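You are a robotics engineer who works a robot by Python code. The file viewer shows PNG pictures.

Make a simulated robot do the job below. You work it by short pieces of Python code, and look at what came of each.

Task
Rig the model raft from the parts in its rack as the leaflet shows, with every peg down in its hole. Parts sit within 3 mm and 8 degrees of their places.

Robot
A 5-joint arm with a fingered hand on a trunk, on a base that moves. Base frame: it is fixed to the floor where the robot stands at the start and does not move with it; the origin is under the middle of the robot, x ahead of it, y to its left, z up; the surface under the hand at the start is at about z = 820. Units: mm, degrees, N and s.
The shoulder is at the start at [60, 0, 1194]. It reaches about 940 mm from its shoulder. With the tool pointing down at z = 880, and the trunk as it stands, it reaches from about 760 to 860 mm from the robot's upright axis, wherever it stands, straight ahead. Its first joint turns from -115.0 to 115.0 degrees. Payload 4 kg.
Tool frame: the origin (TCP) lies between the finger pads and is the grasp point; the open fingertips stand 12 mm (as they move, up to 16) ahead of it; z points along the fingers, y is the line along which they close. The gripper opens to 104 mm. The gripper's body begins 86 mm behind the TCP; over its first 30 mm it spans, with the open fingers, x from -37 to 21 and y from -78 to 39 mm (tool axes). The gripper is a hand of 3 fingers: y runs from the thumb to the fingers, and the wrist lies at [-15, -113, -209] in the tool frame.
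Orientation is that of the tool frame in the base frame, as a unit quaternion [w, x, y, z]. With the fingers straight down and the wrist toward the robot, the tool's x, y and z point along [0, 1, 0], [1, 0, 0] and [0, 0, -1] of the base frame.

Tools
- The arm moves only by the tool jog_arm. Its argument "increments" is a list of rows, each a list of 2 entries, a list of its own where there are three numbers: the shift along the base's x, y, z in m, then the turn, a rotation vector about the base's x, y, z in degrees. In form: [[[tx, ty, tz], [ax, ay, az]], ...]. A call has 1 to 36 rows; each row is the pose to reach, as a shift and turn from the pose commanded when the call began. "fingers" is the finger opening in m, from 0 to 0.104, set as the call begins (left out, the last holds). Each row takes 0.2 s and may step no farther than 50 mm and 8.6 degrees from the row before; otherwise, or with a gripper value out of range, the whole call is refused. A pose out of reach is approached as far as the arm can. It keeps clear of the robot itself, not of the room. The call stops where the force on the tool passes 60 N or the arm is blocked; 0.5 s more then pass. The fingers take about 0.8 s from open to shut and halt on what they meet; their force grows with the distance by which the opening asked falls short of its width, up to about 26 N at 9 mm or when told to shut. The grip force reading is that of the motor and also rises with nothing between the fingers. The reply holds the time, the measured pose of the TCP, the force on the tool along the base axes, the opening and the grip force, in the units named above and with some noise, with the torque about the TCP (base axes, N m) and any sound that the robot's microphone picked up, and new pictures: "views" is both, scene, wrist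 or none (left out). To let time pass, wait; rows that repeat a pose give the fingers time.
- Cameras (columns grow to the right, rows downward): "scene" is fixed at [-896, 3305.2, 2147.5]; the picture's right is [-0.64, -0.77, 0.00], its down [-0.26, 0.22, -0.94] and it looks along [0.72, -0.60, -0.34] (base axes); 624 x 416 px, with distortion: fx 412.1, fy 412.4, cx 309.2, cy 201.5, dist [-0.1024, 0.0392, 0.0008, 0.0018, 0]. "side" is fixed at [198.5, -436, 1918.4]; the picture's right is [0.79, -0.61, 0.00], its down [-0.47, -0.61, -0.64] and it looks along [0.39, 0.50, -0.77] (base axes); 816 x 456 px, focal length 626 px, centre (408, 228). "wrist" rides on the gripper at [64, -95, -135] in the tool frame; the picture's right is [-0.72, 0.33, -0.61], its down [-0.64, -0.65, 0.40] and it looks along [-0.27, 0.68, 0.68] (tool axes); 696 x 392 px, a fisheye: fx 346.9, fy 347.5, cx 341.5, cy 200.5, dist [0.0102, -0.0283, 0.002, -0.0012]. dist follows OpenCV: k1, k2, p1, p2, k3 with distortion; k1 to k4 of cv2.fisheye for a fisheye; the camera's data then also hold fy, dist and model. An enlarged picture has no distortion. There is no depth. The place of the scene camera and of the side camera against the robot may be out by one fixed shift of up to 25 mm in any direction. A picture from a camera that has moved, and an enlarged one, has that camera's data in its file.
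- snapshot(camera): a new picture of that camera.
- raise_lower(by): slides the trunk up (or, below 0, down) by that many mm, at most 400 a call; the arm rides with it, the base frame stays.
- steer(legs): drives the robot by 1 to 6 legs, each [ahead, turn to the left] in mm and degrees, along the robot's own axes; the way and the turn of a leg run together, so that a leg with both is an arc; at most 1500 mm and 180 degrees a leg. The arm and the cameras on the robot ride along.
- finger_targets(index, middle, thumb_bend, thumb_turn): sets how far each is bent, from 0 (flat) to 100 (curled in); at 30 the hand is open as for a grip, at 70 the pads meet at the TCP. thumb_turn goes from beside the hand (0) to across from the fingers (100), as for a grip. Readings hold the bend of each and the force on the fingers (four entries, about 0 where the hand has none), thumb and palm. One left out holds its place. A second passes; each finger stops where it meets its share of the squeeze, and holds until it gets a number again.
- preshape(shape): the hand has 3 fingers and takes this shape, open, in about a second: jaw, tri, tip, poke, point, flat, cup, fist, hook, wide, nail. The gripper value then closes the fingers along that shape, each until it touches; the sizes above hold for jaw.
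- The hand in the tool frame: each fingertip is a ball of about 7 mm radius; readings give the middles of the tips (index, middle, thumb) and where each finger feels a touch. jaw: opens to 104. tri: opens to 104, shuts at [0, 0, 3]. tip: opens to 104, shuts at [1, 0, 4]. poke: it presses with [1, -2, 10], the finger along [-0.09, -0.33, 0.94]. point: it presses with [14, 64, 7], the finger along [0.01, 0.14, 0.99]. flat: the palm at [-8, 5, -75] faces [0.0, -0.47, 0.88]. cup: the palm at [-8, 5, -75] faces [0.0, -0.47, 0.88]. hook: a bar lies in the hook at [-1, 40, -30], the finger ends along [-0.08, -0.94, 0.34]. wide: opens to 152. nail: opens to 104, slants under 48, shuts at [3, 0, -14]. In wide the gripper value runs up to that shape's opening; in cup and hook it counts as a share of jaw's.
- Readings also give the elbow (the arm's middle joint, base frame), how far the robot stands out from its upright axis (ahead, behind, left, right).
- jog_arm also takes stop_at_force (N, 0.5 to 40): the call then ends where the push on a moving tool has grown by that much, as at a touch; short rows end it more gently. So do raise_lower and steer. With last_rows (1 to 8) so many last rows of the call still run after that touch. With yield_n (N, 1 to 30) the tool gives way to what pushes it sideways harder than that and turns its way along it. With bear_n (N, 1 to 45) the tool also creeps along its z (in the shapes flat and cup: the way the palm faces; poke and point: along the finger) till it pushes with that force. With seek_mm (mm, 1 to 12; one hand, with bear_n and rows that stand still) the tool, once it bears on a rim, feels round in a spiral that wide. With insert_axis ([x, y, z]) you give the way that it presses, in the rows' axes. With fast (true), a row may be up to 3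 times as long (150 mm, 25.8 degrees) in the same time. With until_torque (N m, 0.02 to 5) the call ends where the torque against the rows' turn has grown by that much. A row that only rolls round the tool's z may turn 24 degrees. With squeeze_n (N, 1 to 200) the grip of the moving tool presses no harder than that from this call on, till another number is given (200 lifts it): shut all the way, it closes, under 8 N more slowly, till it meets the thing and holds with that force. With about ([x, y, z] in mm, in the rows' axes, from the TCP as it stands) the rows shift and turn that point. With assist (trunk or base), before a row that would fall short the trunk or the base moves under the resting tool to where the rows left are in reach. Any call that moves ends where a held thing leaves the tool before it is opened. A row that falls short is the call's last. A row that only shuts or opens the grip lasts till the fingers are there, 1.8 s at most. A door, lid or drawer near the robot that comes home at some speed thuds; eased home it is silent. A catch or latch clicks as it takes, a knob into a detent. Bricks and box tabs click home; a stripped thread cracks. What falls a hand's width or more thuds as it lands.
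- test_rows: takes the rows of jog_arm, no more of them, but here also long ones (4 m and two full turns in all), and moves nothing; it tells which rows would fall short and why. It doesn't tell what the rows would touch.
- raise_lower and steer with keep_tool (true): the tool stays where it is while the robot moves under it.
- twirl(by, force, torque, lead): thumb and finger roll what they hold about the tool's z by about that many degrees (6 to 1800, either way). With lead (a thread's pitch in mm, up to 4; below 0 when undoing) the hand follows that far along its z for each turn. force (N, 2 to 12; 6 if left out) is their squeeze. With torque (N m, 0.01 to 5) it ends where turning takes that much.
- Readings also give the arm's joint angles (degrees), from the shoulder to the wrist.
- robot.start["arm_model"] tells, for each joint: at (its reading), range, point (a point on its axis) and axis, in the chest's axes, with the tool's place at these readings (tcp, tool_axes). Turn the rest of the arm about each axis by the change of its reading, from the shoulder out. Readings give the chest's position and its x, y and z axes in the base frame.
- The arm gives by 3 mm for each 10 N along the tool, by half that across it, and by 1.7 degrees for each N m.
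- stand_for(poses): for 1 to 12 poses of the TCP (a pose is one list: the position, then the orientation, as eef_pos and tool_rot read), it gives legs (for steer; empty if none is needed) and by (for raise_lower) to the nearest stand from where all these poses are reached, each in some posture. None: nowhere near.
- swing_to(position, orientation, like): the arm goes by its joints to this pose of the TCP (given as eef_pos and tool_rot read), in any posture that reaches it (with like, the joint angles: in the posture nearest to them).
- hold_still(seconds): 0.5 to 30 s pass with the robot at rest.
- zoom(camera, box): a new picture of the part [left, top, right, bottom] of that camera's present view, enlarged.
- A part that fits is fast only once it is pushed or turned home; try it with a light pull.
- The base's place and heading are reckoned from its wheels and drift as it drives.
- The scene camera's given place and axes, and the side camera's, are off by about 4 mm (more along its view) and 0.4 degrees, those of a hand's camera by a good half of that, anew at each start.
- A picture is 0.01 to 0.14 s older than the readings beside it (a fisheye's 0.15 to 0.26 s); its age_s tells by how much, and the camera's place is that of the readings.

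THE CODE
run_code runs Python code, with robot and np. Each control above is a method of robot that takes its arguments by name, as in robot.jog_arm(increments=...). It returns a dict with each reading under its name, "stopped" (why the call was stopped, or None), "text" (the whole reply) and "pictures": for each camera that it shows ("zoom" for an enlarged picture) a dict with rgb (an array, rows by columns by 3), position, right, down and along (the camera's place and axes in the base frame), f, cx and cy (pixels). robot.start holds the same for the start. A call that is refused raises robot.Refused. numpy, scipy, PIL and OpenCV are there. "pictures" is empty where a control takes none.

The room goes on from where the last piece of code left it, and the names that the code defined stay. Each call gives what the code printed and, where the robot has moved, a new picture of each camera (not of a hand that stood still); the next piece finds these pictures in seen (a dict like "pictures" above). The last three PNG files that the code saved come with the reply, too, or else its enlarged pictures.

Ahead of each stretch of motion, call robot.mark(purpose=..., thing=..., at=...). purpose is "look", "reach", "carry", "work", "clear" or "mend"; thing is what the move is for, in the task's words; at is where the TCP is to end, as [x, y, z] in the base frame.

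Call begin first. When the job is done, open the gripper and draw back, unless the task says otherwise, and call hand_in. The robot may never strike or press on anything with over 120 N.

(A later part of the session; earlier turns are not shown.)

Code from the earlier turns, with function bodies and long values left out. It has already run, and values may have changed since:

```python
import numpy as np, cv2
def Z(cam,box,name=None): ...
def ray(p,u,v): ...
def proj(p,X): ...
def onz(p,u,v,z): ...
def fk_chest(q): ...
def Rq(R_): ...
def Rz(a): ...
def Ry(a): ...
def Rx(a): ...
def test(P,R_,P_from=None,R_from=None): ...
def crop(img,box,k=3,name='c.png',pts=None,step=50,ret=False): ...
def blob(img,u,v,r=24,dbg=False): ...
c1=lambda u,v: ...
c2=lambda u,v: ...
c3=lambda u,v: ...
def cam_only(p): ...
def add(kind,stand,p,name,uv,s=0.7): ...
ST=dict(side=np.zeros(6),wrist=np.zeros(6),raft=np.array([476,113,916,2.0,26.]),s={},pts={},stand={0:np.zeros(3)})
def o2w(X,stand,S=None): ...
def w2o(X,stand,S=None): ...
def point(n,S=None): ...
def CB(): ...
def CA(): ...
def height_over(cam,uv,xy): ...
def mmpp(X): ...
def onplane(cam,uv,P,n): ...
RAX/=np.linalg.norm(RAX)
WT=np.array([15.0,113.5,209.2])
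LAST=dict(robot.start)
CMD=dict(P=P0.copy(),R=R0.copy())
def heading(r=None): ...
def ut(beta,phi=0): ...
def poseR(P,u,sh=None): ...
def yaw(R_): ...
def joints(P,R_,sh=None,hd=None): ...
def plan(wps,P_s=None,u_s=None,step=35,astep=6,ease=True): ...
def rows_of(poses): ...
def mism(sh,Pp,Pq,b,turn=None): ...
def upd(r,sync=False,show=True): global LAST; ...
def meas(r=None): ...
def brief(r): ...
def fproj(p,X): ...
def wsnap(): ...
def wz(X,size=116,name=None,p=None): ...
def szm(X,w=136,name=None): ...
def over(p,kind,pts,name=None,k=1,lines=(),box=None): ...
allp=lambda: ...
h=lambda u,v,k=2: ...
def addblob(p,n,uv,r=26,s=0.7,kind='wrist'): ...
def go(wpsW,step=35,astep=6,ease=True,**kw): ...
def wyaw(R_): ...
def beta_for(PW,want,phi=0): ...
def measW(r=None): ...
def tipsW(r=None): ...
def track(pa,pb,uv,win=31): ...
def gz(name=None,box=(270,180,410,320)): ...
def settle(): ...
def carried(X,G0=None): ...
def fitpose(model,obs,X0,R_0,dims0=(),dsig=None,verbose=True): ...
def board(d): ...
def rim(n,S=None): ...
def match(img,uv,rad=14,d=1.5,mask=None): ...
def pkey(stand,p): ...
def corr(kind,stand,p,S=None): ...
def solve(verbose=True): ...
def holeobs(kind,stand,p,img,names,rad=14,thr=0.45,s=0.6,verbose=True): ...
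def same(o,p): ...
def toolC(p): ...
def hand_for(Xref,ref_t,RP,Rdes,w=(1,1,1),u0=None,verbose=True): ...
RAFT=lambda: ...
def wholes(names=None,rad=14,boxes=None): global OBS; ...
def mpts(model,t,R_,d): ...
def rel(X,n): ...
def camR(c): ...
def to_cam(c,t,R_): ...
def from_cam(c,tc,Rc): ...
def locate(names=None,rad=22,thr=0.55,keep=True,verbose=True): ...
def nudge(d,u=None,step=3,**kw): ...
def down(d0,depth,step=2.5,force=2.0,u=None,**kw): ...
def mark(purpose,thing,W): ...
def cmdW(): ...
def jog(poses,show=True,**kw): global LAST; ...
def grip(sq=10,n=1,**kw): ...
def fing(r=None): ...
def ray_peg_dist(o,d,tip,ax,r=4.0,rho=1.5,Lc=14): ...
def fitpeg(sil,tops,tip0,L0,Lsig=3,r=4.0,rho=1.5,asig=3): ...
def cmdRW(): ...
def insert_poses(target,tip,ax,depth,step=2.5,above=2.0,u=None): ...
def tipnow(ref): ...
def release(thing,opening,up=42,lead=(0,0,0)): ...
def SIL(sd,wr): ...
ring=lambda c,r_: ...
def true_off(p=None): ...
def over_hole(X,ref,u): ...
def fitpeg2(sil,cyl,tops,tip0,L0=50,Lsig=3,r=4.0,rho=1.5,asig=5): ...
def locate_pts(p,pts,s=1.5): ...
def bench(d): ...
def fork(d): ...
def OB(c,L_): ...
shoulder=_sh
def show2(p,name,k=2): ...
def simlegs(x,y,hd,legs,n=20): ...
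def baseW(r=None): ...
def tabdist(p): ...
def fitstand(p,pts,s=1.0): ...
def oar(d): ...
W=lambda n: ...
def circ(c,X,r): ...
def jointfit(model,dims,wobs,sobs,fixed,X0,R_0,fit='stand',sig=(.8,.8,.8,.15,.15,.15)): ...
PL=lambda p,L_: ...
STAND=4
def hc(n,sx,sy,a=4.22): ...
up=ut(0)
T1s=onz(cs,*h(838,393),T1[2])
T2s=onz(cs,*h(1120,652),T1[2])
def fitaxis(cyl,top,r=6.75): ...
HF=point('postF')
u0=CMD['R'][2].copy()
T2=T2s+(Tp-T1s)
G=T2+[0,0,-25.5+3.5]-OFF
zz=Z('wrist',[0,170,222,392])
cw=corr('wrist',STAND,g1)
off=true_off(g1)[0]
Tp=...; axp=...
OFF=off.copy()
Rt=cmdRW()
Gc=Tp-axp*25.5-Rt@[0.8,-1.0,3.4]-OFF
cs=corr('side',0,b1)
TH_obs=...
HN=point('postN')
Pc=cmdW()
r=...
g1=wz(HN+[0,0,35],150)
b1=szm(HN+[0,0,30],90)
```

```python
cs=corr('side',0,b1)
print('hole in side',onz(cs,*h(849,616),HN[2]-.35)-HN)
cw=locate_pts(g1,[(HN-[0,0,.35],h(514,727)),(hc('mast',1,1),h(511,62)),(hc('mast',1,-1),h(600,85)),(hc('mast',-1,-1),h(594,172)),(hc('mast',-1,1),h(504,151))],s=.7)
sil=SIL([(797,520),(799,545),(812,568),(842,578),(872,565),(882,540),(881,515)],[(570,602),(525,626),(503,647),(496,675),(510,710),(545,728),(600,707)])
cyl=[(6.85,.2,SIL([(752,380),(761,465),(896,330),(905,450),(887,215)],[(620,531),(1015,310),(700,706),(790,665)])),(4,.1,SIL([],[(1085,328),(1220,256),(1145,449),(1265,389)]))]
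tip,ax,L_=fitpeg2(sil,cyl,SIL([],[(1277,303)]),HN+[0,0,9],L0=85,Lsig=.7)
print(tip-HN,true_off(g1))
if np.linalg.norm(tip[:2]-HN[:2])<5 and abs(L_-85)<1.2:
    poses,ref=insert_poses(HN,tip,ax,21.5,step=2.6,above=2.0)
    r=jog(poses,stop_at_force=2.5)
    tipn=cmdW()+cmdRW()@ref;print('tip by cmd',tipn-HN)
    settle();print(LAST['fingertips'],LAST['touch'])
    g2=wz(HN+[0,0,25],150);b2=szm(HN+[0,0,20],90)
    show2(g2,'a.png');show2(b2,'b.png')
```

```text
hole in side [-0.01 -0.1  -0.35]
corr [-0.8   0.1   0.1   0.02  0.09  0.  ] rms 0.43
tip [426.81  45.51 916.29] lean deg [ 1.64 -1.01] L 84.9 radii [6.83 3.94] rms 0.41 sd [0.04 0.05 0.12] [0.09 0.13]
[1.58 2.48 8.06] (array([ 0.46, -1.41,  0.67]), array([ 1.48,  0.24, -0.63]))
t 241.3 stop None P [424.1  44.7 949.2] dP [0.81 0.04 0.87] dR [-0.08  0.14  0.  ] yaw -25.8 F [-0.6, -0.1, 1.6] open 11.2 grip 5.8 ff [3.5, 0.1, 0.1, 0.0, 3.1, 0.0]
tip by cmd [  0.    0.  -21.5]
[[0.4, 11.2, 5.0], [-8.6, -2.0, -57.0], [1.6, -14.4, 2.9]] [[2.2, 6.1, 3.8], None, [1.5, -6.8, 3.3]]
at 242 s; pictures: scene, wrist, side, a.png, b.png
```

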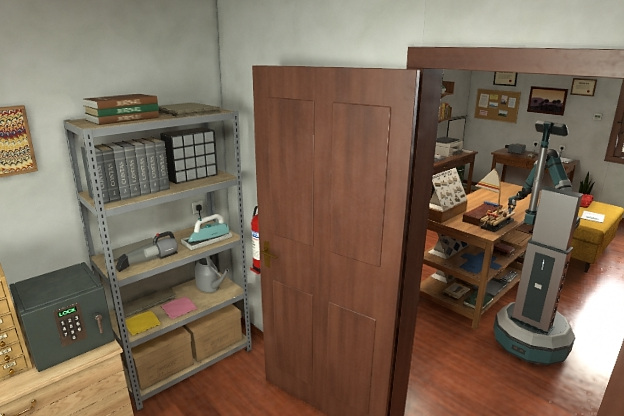

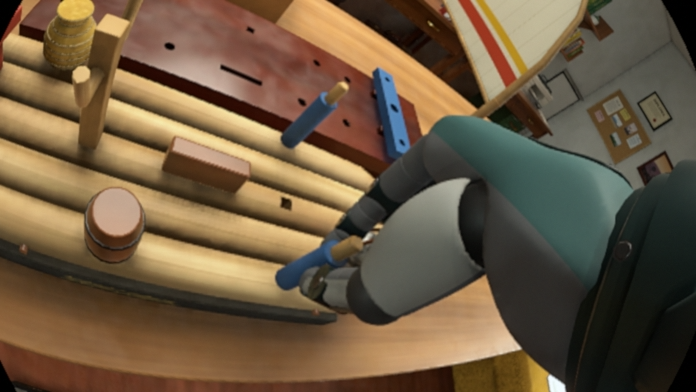

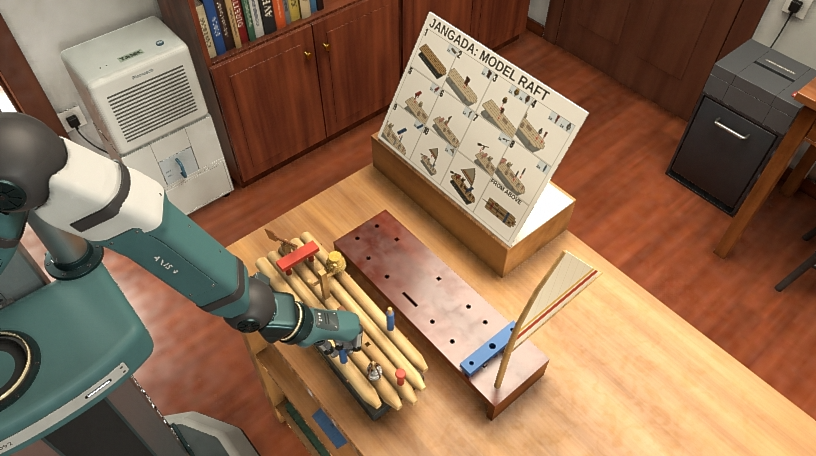

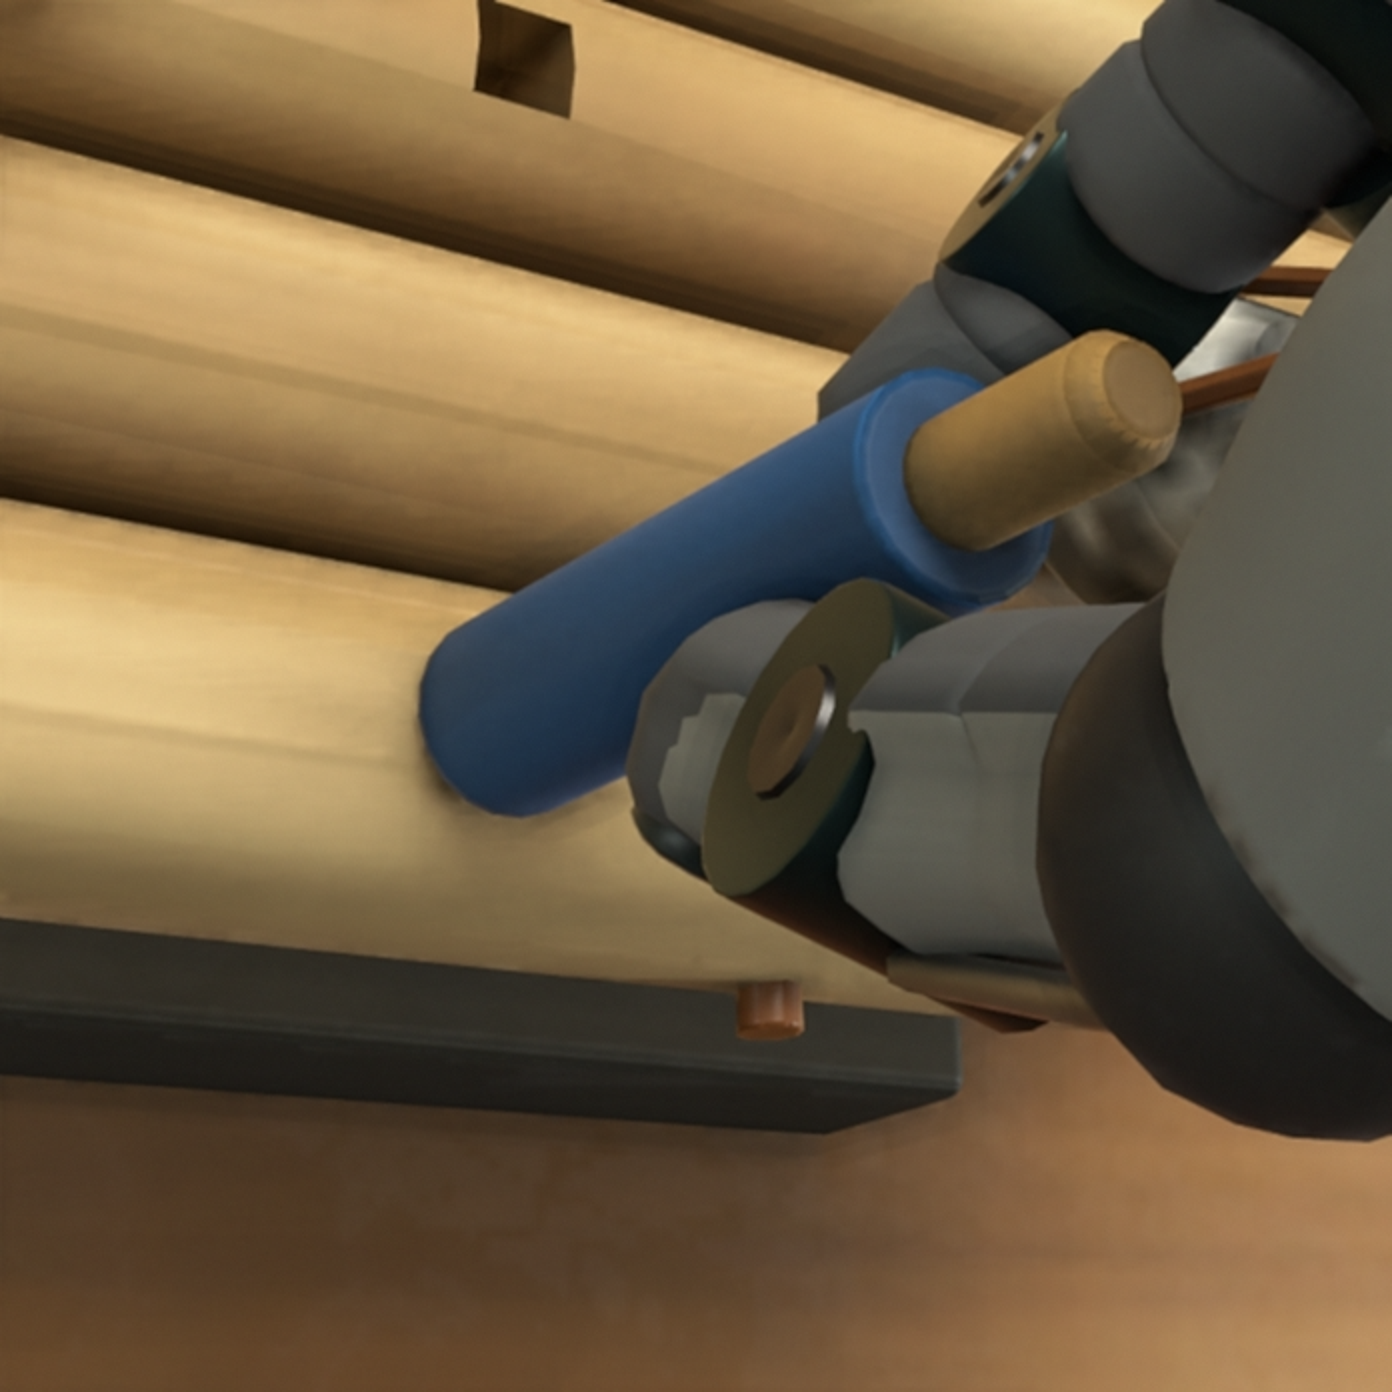

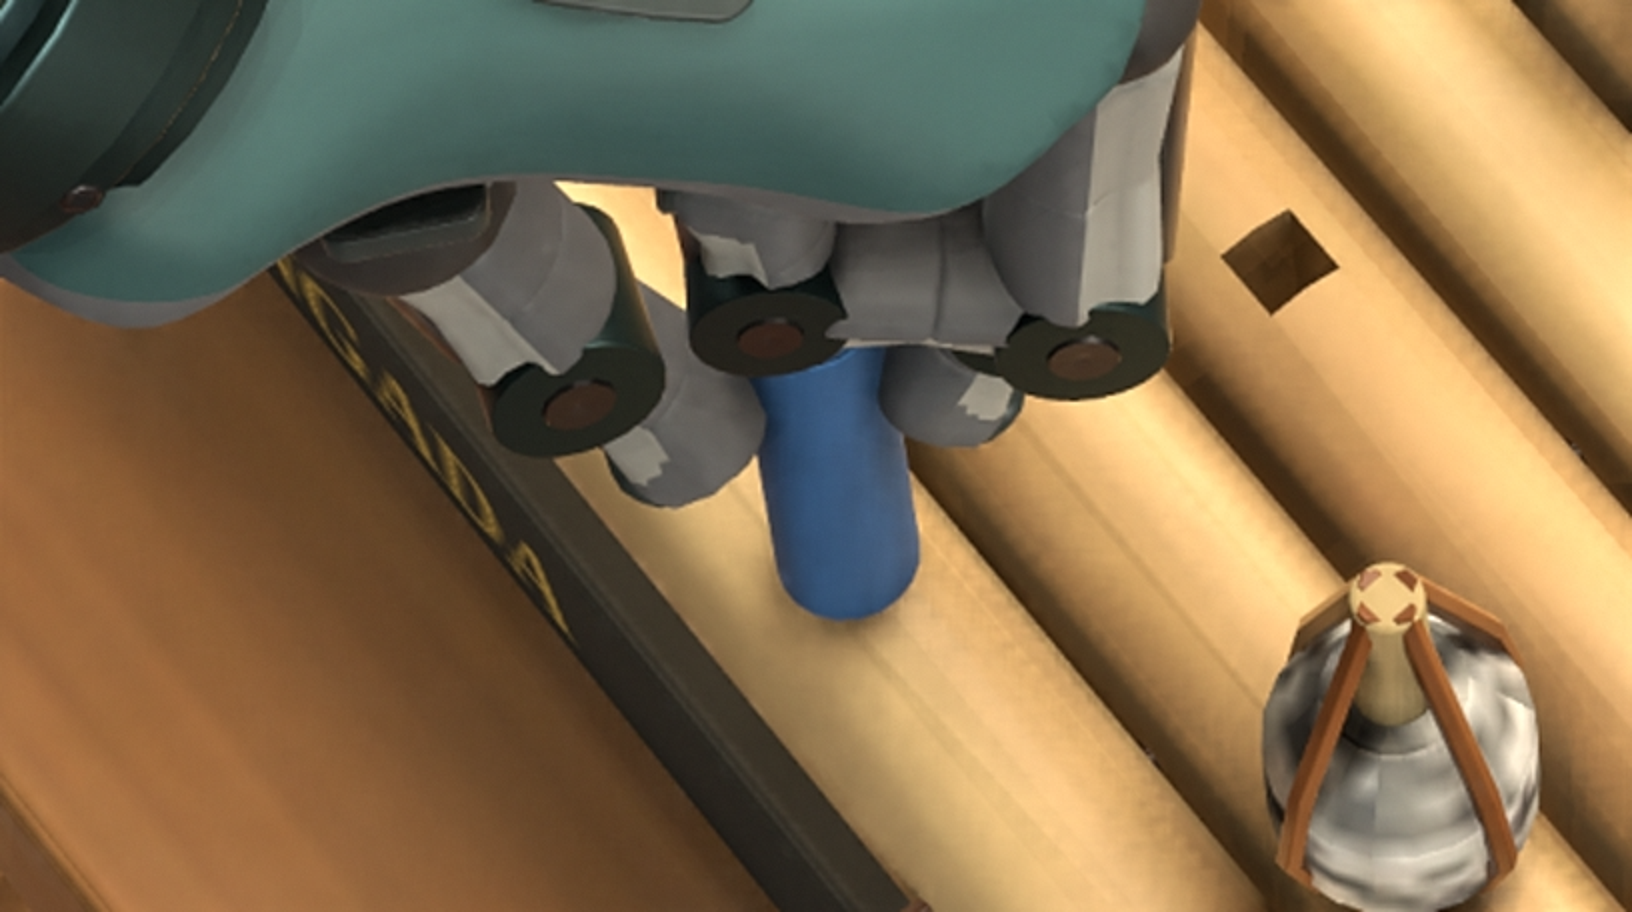

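```python
def thw(d):
    L,Wd,T,p=d;M={'hm':[0,0,0],'hn':[-p,0,0],'hx':[p,0,0],'un':[-p,0,-T],'ux':[p,0,-T]}
    for n,sy in(('a',1),('f',-1)):
        for m,sx in(('n',-1),('x',1)):
            M['t'+n+m]=[sx*L/2,sy*Wd/2,0];M['b'+n+m]=[sx*L/2,sy*Wd/2,-T]
    return M
tt,Rth,TD=fitpose(thw,TH_obs,point('thM'),Rz(3.1),np.array([136,25,13,52.]),dsig=np.array([3,2,2,.3]))
r=release('blue post',0.028,up=80)
Pc=cmdW();u0=CMD['R'][2].copy()
r=go([(Pc+[0,0,38],u0)],step=20,ease=False)
Gt=tt-[0,0,6.5]
bt=beta_for(Gt,3.1);print('beta',bt)
mark('reach','blue thwart',Gt)
r=go([(Pc+[8,-4,65],u0),(np.array([560,-25,1045.]),ut(bt*.8)),(np.array([630,-62,1020.]),ut(bt))],step=35)
r=upd(robot.preshape(shape='wide'))
print(LAST['text'])
b1=szm(point('mast')+[0,0,40],130);b2=szm(cmdW()+[0,0,10],200);show2(b1,'a.png');show2(b2,'b.png')
```

```text
t [653.92 -92.69 904.66] rot [ 0.7  -0.    2.95] dims [135.63  25.85  11.75  51.84] rms 0.95 sd [0.07 0.09 0.15 0.51 0.14 0.08]
t 243.5 stop None P [423.3  44.6 987.5] dP [ 0.01 -0.06  0.17] dR [0.01 0.21 0.01] yaw -25.8 F [-0.3, -0.2, -0.3] open 30.1 grip 0.1 ff [0.1, 0.0, 0.0, 0.0, 0.0, 0.0]
beta 24.6546422263359
t 246.2 stop None P [ 629.9  -56.4 1019.9] dP [ 1.4   1.48 -0.1 ] dR [ 0.22  0.09 -0.11] yaw 4.5 F [0.0, 0.0, 0.1] open 30.1 grip 0.1 ff [0.0, 0.0, 0.1, 0.1, 0.1, 0.0]
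t 247.1 stop None P [ 629.9  -56.  1020.3] dP [1.4  1.88 0.3 ] dR [ 0.22  0.09 -0.11] yaw 4.5 F [-0.5, 0.0, -0.6] open 146.0 grip 0.2 ff [0.1, 0.0, 0.1, 0.1, 0.1, 0.0]
time: 247.1
eef_pos: [629.9, -56.0, 1020.3]
tool_rot: [0.155, 0.663, 0.718, -0.144]
contact_force: [-0.5, 0.0, -0.6]
ft_torque: [0.0, 0.0, -0.04]
opening: 146.0
grasp_force: 0.2
shape: wide
bend: [17.0, 20.0, 0.0, 100.0]
finger forces: [0.1, 0.0, 0.1, 0.1, 0.1, 0.0]
fingertips: [[4.0, 79.3, -12.1], [-11.6, 76.8, -9.8], [-1.3, -81.9, -12.6]]
joint angles: [-62.6, 48.4, 0.0, 76.8, 0.0, 11.5, -37.0]
elbow: [226.2, 132.2, 1392.4]
trunk travel left (down, up): [-707.0, 283.0]
robot x, y, heading: [-32.4, 308.3, -86.8]
stands out: [416.0, 286.0, 732.0, 326.0]
chest position: [-30.1, 308.4, 1192.7]
chest axes: [[0.056, -0.9984, 0.0], [0.9984, 0.056, -0.0003], [0.0003, 0.0, 1.0]]
at 247 s; pictures: scene, wrist, side, a.png, b.png
```

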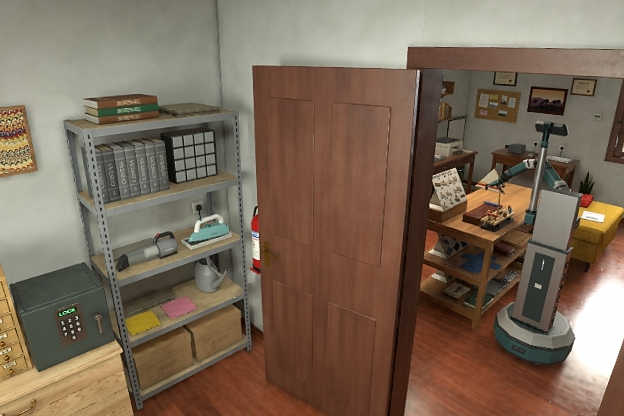

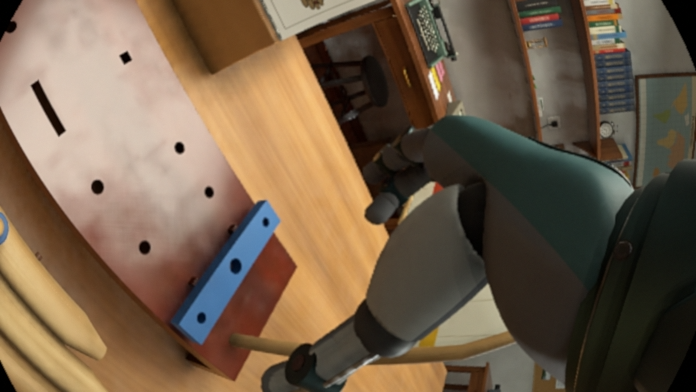

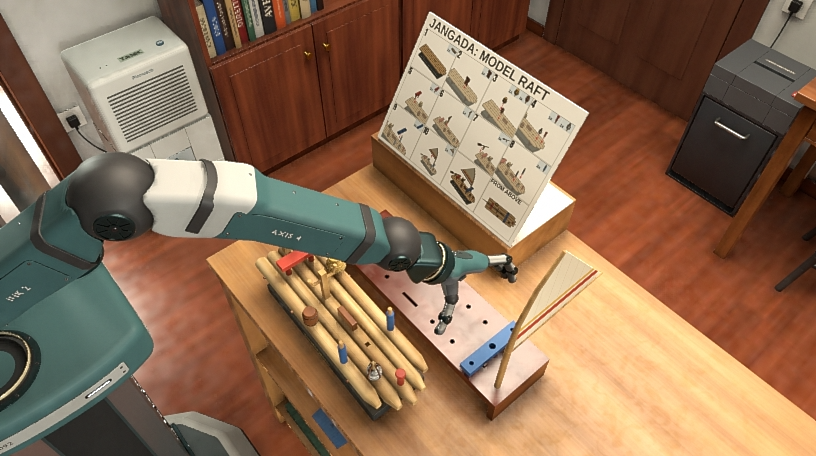

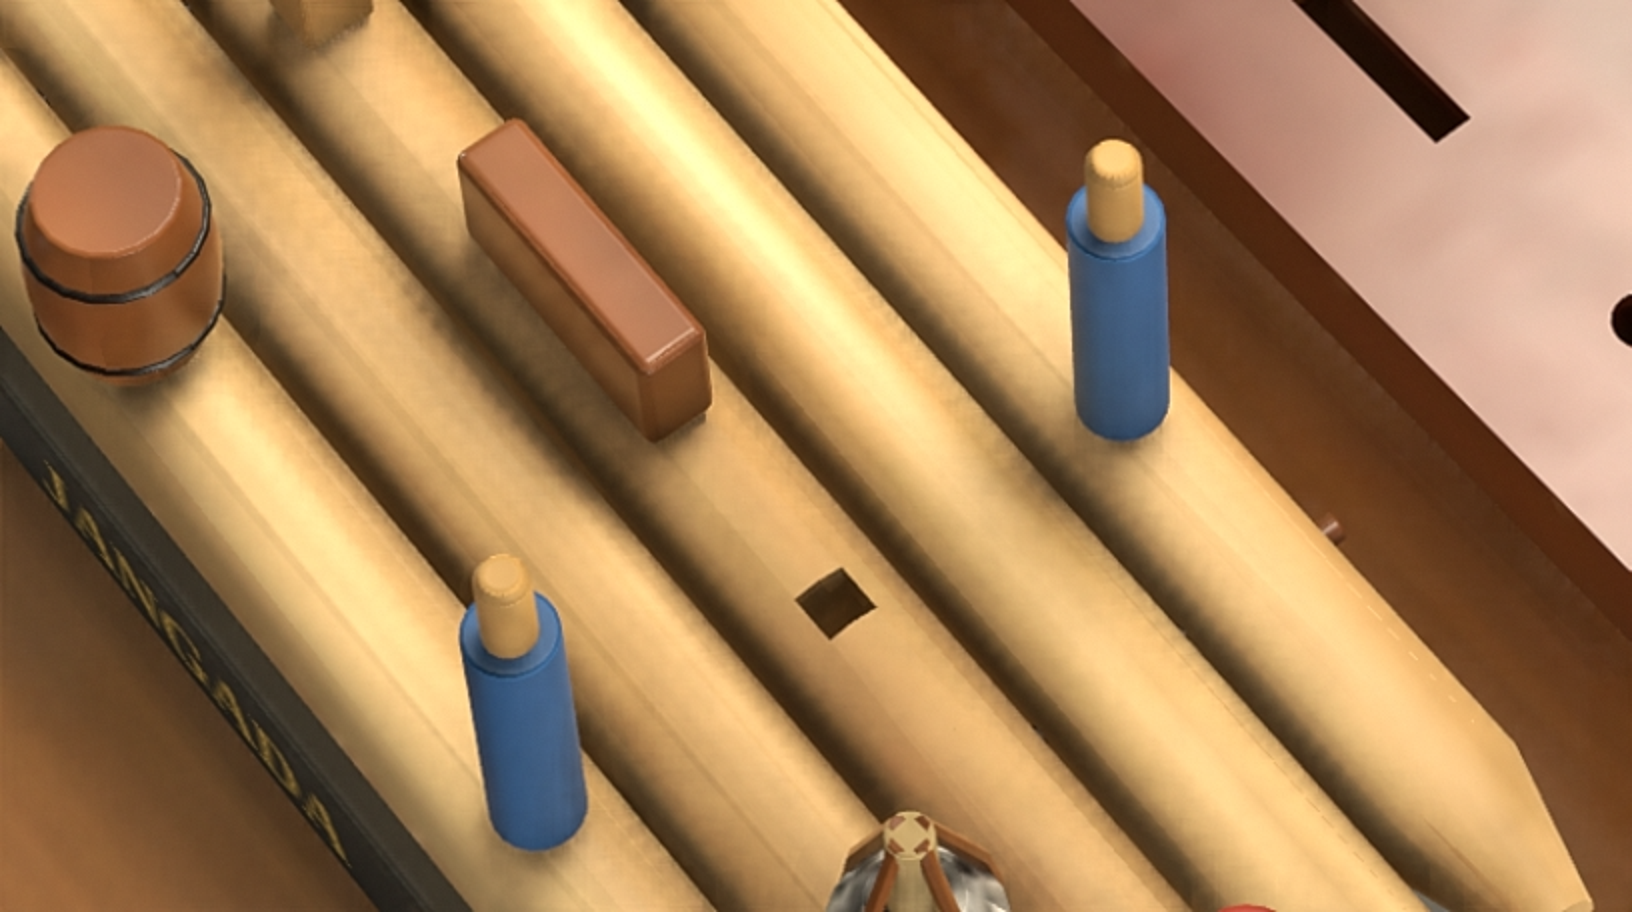

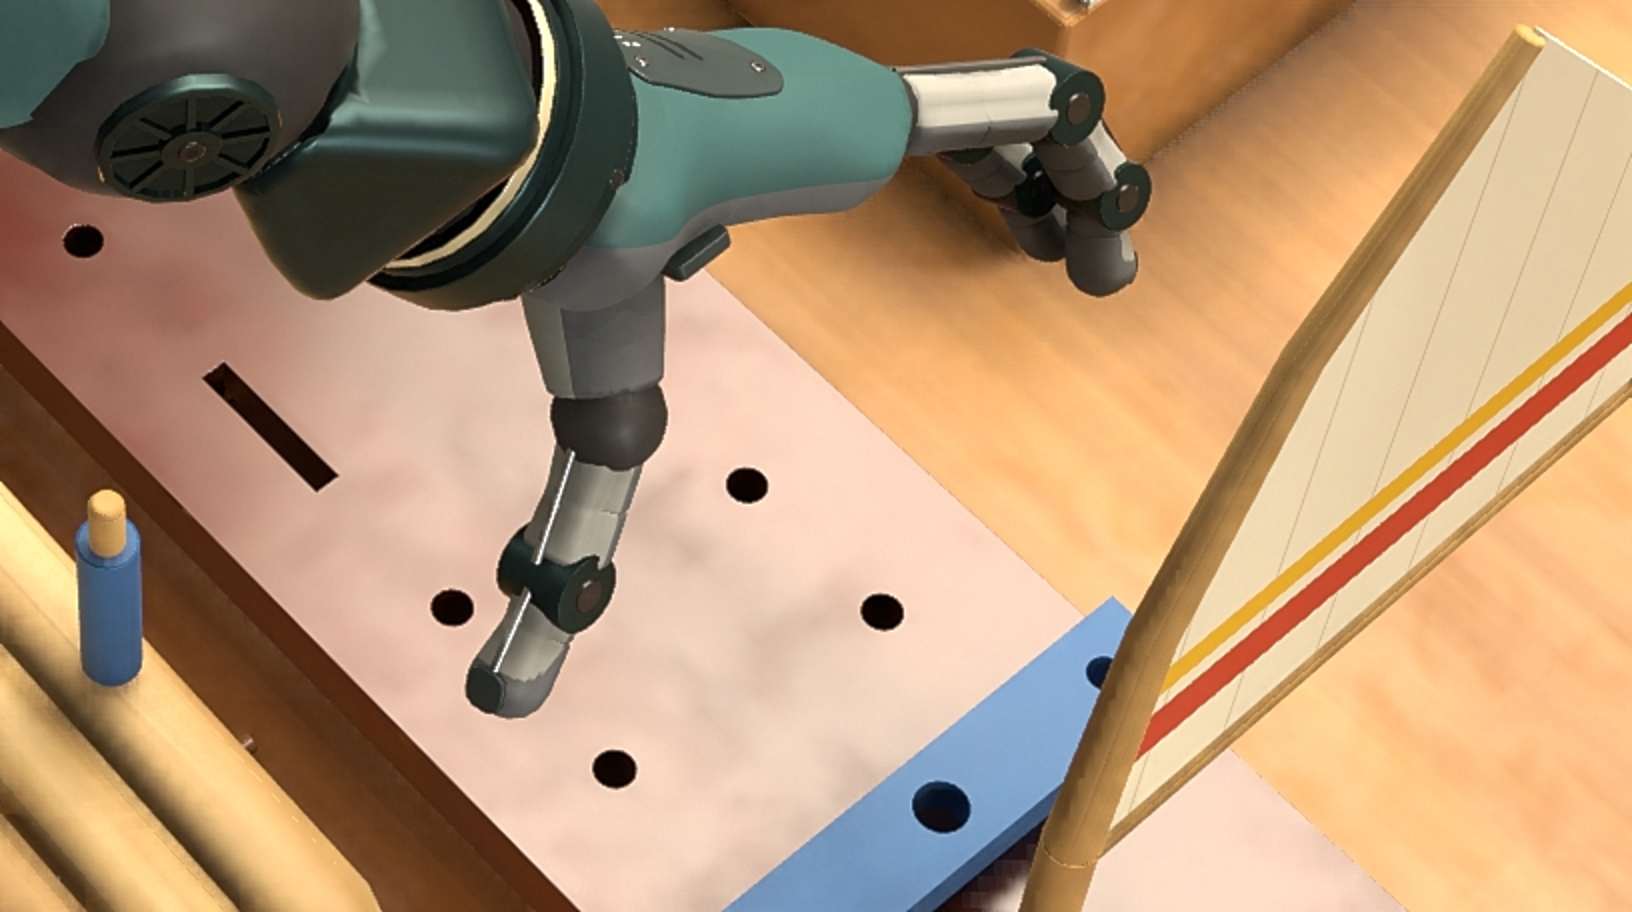

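```python
cs=corr('side',0,b1)
for uv,H_ in(((1114,156),HF),((500,573),HN)):
    o,d=ray(cs,*h(*uv));n_=np.cross(d,[0,0,1]);t_=((H_-o)[:2]@d[:2])/(d[:2]@d[:2]);print('pin top',o+d*t_-H_)
settle();print(LAST['fingertips'],LAST['opening'],LAST['bend'])
Pt=cmdW()+[0.3,-1.2,.5];Rt=cmdRW()
b2=szm(cmdW()+[-70,0,25],80);b3=szm(cmdW()+[80,0,25],80);cs=corr('side',0,b2)
tw=Pt+np.array(LAST['fingertips'])@Rt.T
def grid(xx,ys,zs): return [[Pt+Rt@[xx,y,z] for z in(zs[0],zs[-1])] for y in ys]+[[Pt+Rt@[xx,y,z] for y in(ys[0],ys[-1])] for z in zs]
over(b2,'side',tw,'a.png',2,lines=[circ(cs,tw[2],7)]+grid(-1.3,[-90,-80,-70,-60,-50],[-60,-50,-40,-30,-20,-10,0]))
over(b3,'side',tw,'b.png',2,lines=[circ(cs,X,7) for X in tw[:2]]+grid(-11.6,[60,70,80,90],[-60,-50,-40,-30,-20,-10,0]))
```

```text
pin top [ 0.12 -0.09 67.05]
pin top [-0.09  0.04 67.06]
[[6.9, 82.5, -15.3], [-11.0, 83.0, -13.9], [0.1, -84.6, -15.3]] 151.6 [14.0, 16.0, 0.0, 100.0]
at 248 s; pictures: scene, wrist, side, a.png, b.png
```

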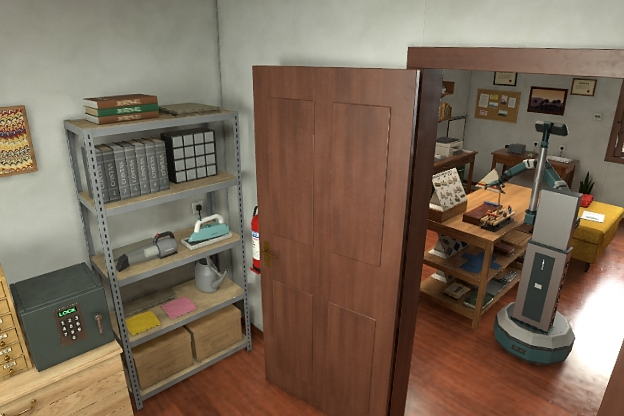

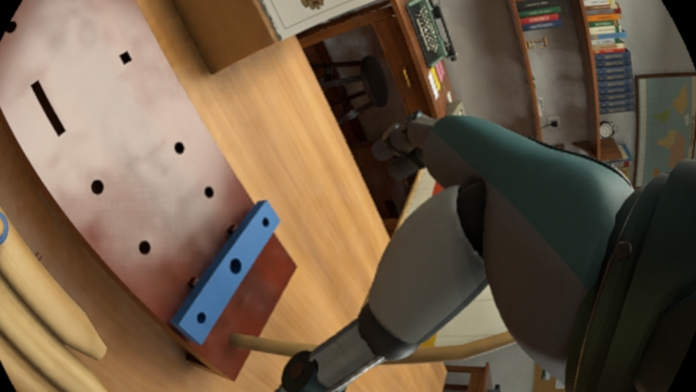

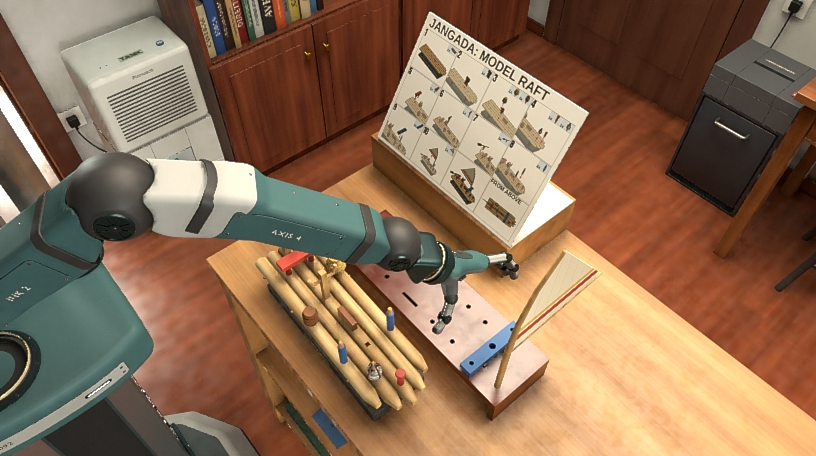

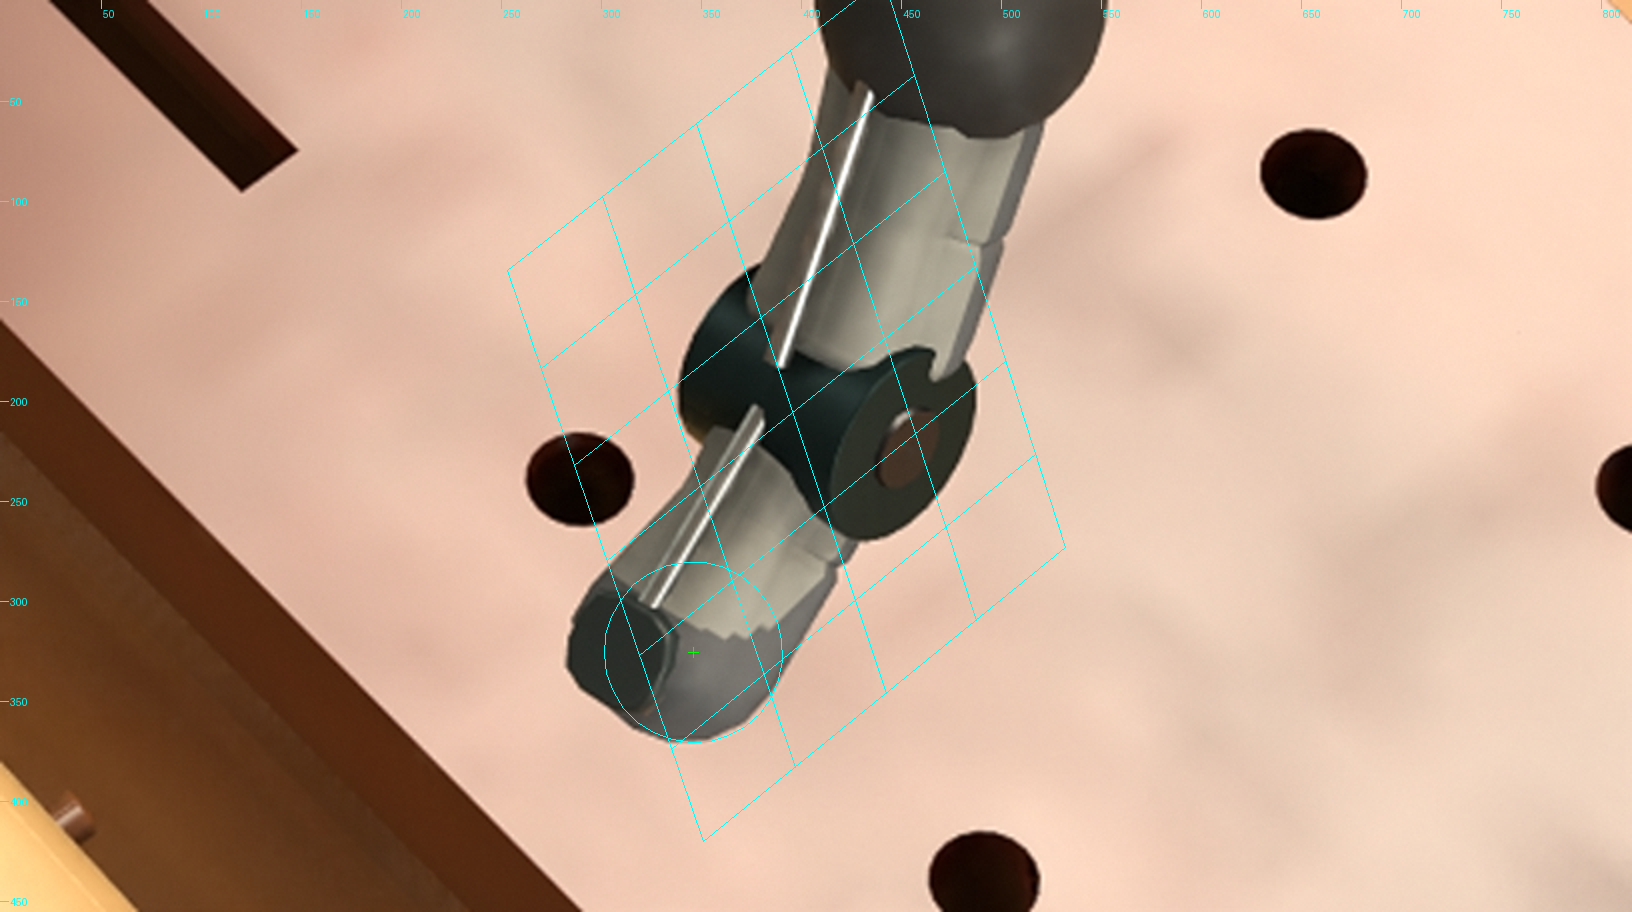

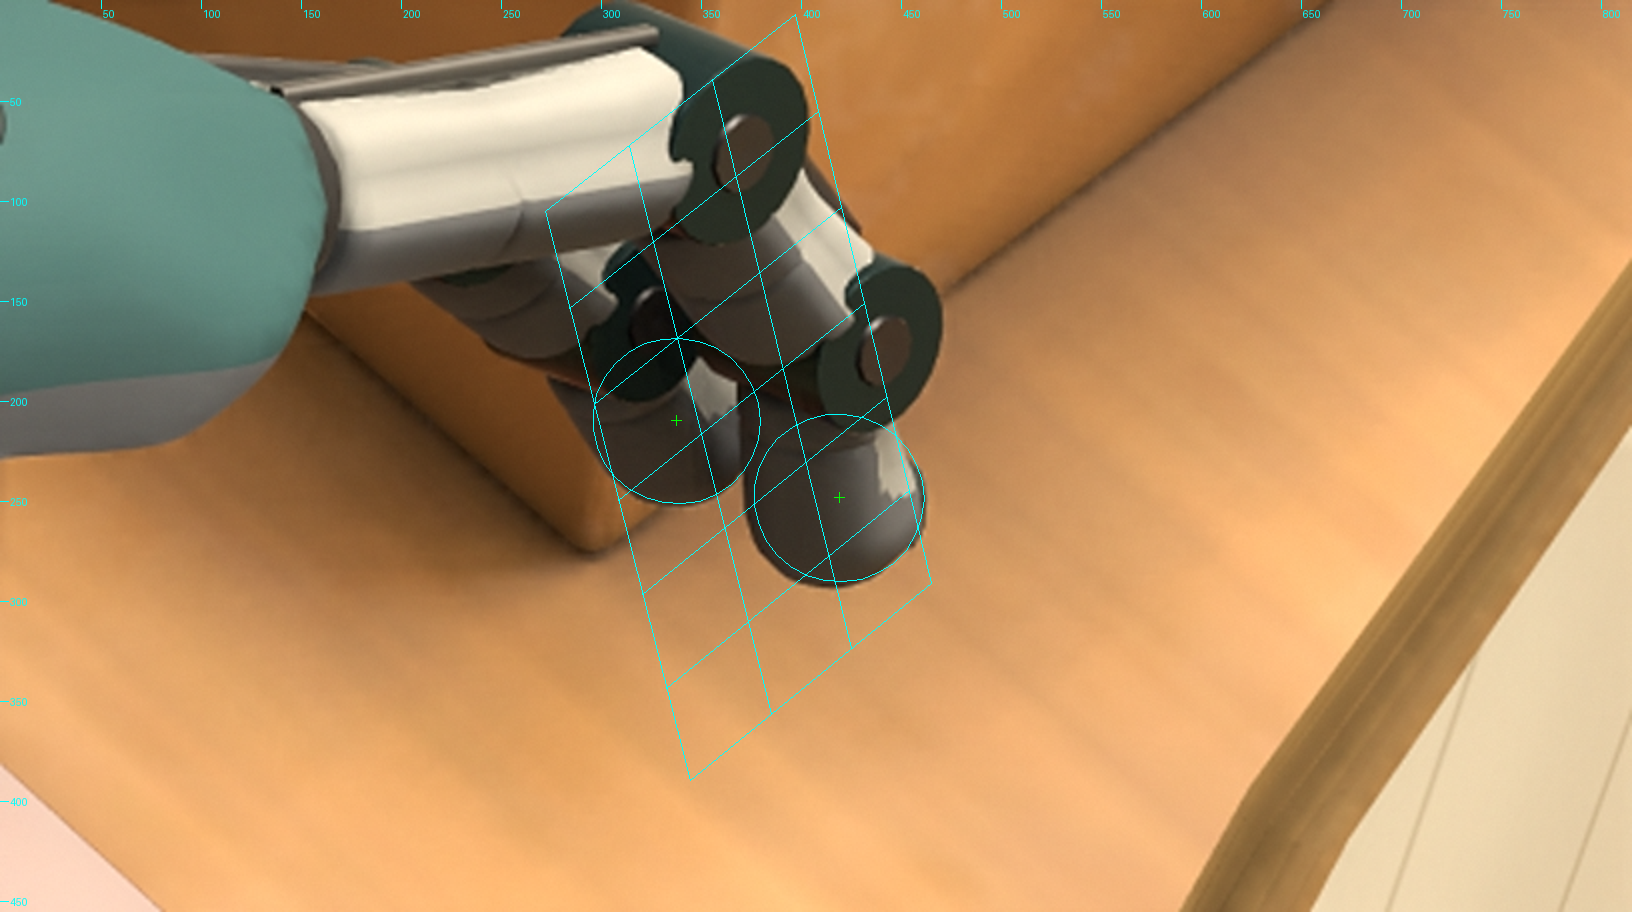

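```python
x,y,hd=baseW();print(x,y,hd)
Gt=tt-[0,0,5.9];Gp=point('mast')+[0,0,48+5.9]
def betafor_sh(P,want,sh,phi=0):
    bs=np.linspace(-80,80,321);ys=np.degrees(np.unwrap(np.radians([yaw(poseR(P,ut(b,phi),sh)) for b in bs])));return float(np.interp(want,ys,bs))
for L1,tn,L2 in[(205,87,64),(220,87,64),(235,87,66),(235,80,70)]:
    e=simlegs(x,y,hd,[[-L1,0],[0,tn],[L2,0]])[-1];hv=np.array([np.cos(np.radians(e[2])),np.sin(np.radians(e[2])),0]);sh=np.r_[e[:2],1193]+60*hv
    b=betafor_sh(Gt,2.95-90,sh);R_=poseR(Gt,ut(b),sh)
    print(np.round(e),'gap',round(float(tabdist(e))-286),'beta',round(b,1),joints(Gt,R_,sh,e[2]),'wrist',np.round(Gt-R_@WT),[round(yaw(poseR(Gp,ut(b),sh-k*hv))+90,1) for k in(0,20,40,60)])
print(RAX,WT)
```

```text
-29.65499948031909 306.411386910047 -86.99388413997463
[ 24. 511.   0.] gap 38 beta -35.9 [ 49.2  78.8  44.4   7.2 670.9] wrist [ 513.   14. 1059.] [np.float64(-1.2), np.float64(0.3), np.float64(1.7), np.float64(3.1)]
[ 23. 526.   0.] gap 41 beta -35.0 [ 49.8  82.9  35.6  12.4 683.6] wrist [ 516.   14. 1062.] [np.float64(-1.3), np.float64(0.2), np.float64(1.6), np.float64(2.9)]
[ 24. 541.   0.] gap 43 beta -34.0 [ 50.5  89.4  22.1  19.9 695.4] wrist [ 519.   14. 1064.] [np.float64(-1.5), np.float64(-0.0), np.float64(1.4), np.float64(2.7)]
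[ 28. 533.  -7.] gap 37 beta -34.7 [ 43.   81.7  37.9  11.4 680.6] wrist [ 517.   14. 1062.] [np.float64(-1.4), np.float64(-0.1), np.float64(1.2), np.float64(2.4)]
[0.  0.6 0.8] [ 15.  113.5 209.2]
at 248 s; pictures: none, as the robot has not moved
```

```python
def handpts(R_,P):
    # rough hull of hand body and wrist, tool frame
    L=[[x_,y_,z_] for z_,ys in((-86,(-78,39)),(-116,(-90,20))) for x_ in(-37,21) for y_ in np.linspace(*ys,8)]
    for s in np.linspace(0,1,6):
        c=np.array([-15,-113.5,-209.2])+s*RAX*110
        for a in np.linspace(0,2*np.pi,16,endpoint=False): L.append(c+55*(np.cos(a)*np.array([1,0,0])+np.sin(a)*np.array([0,.8,-.6])))
    return P+np.array(L)@R_.T
def clear_posts(R_,P):
    X=handpts(R_,P);return min(np.min(np.hypot(np.linalg.norm(X[:,:2]-H_[:2],axis=1),np.maximum(X[:,2]-975,0))) for H_ in(HF,HN))
for legs in([[0,0]],[[-100,0]],[[-150,0]],[[-180,0]],[[-210,0]],[[-90,-15],[-90,15]],[[-100,-15],[-100,15]],[[-110,-15],[-110,15]],[[-110,-14],[-110,24]]):
    e=simlegs(x,y,hd,legs)[-1];hv=np.array([np.cos(np.radians(e[2])),np.sin(np.radians(e[2])),0]);sh=np.r_[e[:2],1193]+60*hv
    b=betafor_sh(Gt,2.95-90,sh);R_=poseR(Gt,ut(b),sh)
    print(legs,np.round(e),'gap',round(float(tabdist(e))-326),'beta',round(b,1),joints(Gt,R_,sh,e[2]),'wrist',np.round(Gt-R_@WT),'clr',round(clear_posts(R_,Gt)),[round(float(yaw(poseR(Gp,ut(b),sh-k*hv))+90),1) for k in(0,20,40,60)])
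```

```text
[[0, 0]] [-30. 306. -87.] gap 57 beta -80.0 [-57.7  78.3  76.5 -56.8 591.4] wrist [431. -10. 920.] clr 27 [11.7, 9.9, 8.1, 6.4]
[[-100, 0]] [-35. 406. -87.] gap 57 beta -73.2 [-51.7  81.3  62.2 -40.  633. ] wrist [444.  10. 945.] clr 22 [3.9, 2.4, 1.0, -0.4]
[[-150, 0]] [-38. 456. -87.] gap 57 beta -60.3 [-49.   81.9  51.1 -19.7 658.5] wrist [459.  11. 989.] clr 18 [2.9, 1.5, 0.2, -1.0]
[[-180, 0]] [-39. 486. -87.] gap 58 beta -55.5 [-47.5  86.1  39.2  -8.3 678.9] wrist [ 467.   11. 1005.] clr 16 [2.4, 1.1, -0.1, -1.3]
[[-210, 0]] [-41. 516. -87.] gap 62 beta -51.6 ('far', np.float64(700.913888887248)) wrist [ 475.   12. 1017.] clr 14 [1.9, 0.7, -0.5, -1.6]
[[-90, -15], [-90, 15]] [-16. 485. -87.] gap 35 beta -52.8 [-46.5  80.7  49.  -10.8 662.4] wrist [ 473.   12. 1013.] clr 15 [2.0, 0.7, -0.5, -1.7]
[[-100, -15], [-100, 15]] [-14. 505. -87.] gap 35 beta -50.1 [-45.5  83.5  41.4  -4.1 675.6] wrist [ 478.   12. 1022.] clr 14 [1.6, 0.4, -0.8, -1.9]
[[-110, -15], [-110, 15]] [-12. 525. -87.] gap 36 beta -47.7 [-44.4  88.3  30.4   3.9 689.3] wrist [ 484.   12. 1029.] clr 16 [1.3, 0.1, -1.0, -2.1]
[[-110, -14], [-110, 24]] [-24. 525. -77.] gap 47 beta -47.6 [-34.4  89.2  28.5   4.9 691.1] wrist [ 484.   12. 1029.] clr 16 [1.3, 0.4, -0.5, -1.4]
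at 248 s; pictures: none, as the robot has not moved
```

```python
mark('reach','blue thwart',Gt)
r=upd(robot.preshape(shape='tip'))
r=robot.steer(legs=[[-205,0]]);upd(r,True);print(r['robot x, y, heading'],r['stopped'])
if not r['stopped']:
    r=robot.steer(legs=[[0,89]],keep_tool=True);upd(r,True);print(r['robot x, y, heading'],r['stopped'],r['joint angles'])
print(baseW())
```

```text
t 248.5 stop None P [ 629.8  -56.1 1020.3] dP [1.3  1.78 0.3 ] dR [ 0.22  0.09 -0.11] yaw 4.5 F [0.6, 0.7, 0.0] open 91.5 grip 0.0 ff [0.0, 0.0, 0.0, 0.1, 0.0, 0.1]
t 250.7 stop None P [ 616.   143.2 1019.4] dP [0. 0. 0.] dR [0. 0. 0.] yaw 4.4 F [0.4, 0.3, 0.0] open 90.7 grip 0.0 ff [0.1, 0.0, 0.1, 0.0, 0.1, 0.1]
[-44.9, 509.1, -87.2] None
t 254.0 stop None P [ 614.6  141.2 1020.2] dP [0. 0. 0.] dR [0. 0. 0.] yaw 3.8 F [-0.4, 0.8, -1.1] open 90.7 grip 0.0 ff [0.0, 0.0, 0.1, 0.0, 0.0, 0.1]
[-41.1, 513.8, -70.8] None [-45.4, 46.2, 0.0, 81.0, 0.0, 9.4, -37.6]
(np.float64(-37.65955613279023), np.float64(511.93965035037616), np.float64(-70.99388413997463))
at 254 s; pictures: scene, wrist, side
```

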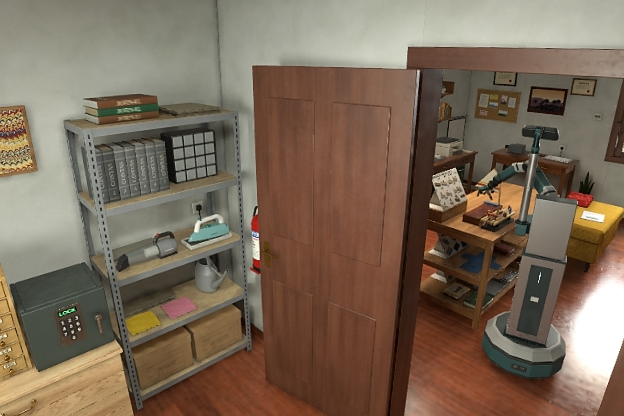

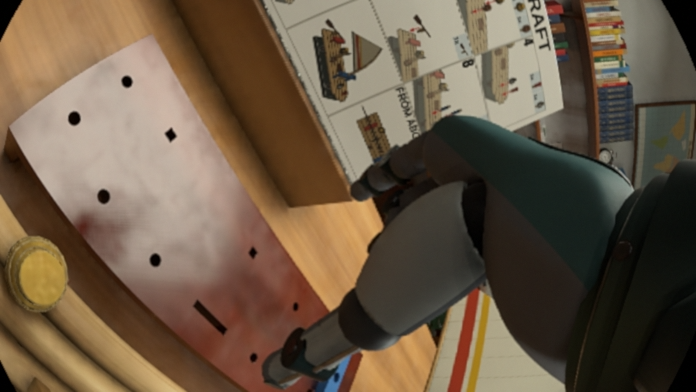

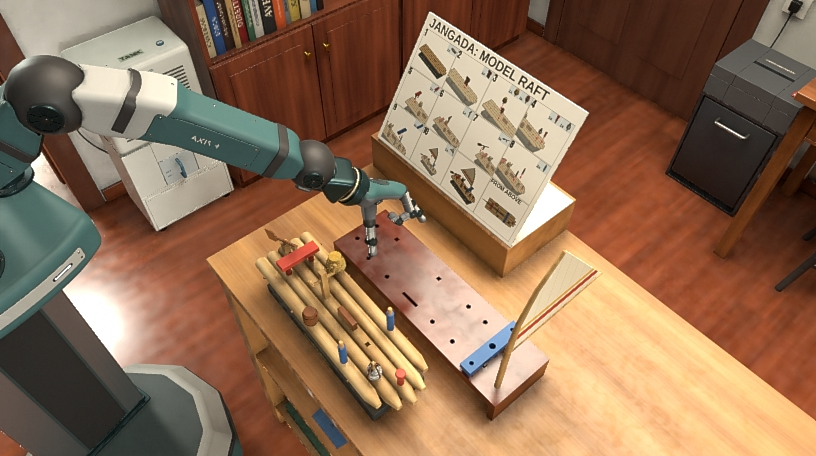

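```python
print([l for l in LAST['text'].split('\n') if 'short' in l or 'keep' in l])
ST['stand'][5]=ST['stand'][4].copy();STAND=5
sh=o2w(shoulder(),STAND);hd=baseW()[2];ub=ut(-36)
def polar(az,r_,z): return np.array([sh[0]+r_*np.cos(np.radians(az)),sh[1]+r_*np.sin(np.radians(az)),z])
wps=[(polar(-45,640,1065),ut(12)),(polar(-80,610,1065),ut(-14)),(polar(hd-47,610,1060),ub)]
ps=plan([(w2o(p,STAND),u) for p,u in wps],step=46,astep=8);print(len(ps))
t=robot.test_rows(increments=rows_of(ps));print(t['text'][:300])
if len(ps)<=36:
    r=jog(ps,fingers=0.044)
    if not r['stopped']:
        turn=(0-baseW()[2])*1.025
        r=robot.steer(legs=[[0,float(turn)],[62,0]]);upd(r,True);print(r['robot x, y, heading'],r['stopped'],baseW())
        settle()
print(LAST['text'])
```

```text
['cut short: leg 1']
26
every row is in reach
fingertips at the last pose, as now bent (base frame): [[-361.0, -108.0, 1059.0], [-316.0, -51.0, 1093.0], [-251.0, -64.0, 1059.0]]
t 261.8 stop None P [-307.   -86.4 1060.4] dP [ 0.23 -0.75  0.4 ] dR [ 0.   -0.08  0.05] yaw -159.2 F [0.4, -0.1, 0.2] open 42.7 grip 0.1 ff [0.0, 0.0, 0.1, 0.1, 0.0, 0.0]
t 266.5 stop None P [ 519.6   95.7 1060.5] dP [0. 0. 0.] dR [0. 0. 0.] yaw -85.4 F [-0.4, 0.6, -0.6] open 42.7 grip 0.0 ff [0.0, 0.1, 0.0, 0.0, 0.1, 0.1]
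[20.8, 513.4, 3.0] None (np.float64(24.238735898391425), np.float64(511.3301886021551), np.float64(2.8061158600253777))
time: 267.0
eef_pos: [520.0, 95.7, 1060.3]
tool_rot: [-0.013, 0.95, 0.038, 0.31]
contact_force: [0.0, 0.0, -0.1]
mean force: [-0.12, 0.13, -0.25]
ft_torque: [0.01, 0.01, 0.0]
opening: 42.7
grasp_force: 0.1
shape: tip
bend: [53.0, 93.0, 54.0, 100.0]
finger forces: [0.1, 0.0, 0.1, 0.0, 0.0, 0.0]
fingertips: [[0.3, 29.1, 3.9], [-8.6, -3.9, -47.7], [0.8, -29.6, 3.1]]
joint angles: [50.4, 27.5, 0.0, 114.5, 0.0, -11.8, 50.5]
elbow: [211.7, 378.9, 1477.0]
trunk travel left (down, up): [-707.0, 283.0]
robot x, y, heading: [20.8, 513.4, 3.0]
stands out: [491.0, 286.0, 326.0, 498.0]
chest position: [19.5, 515.0, 1194.0]
chest axes: [[0.9986, 0.053, -0.0001], [-0.053, 0.9986, 0.0], [0.0001, 0.0, 1.0]]
at 267 s; pictures: scene, wrist, side
```

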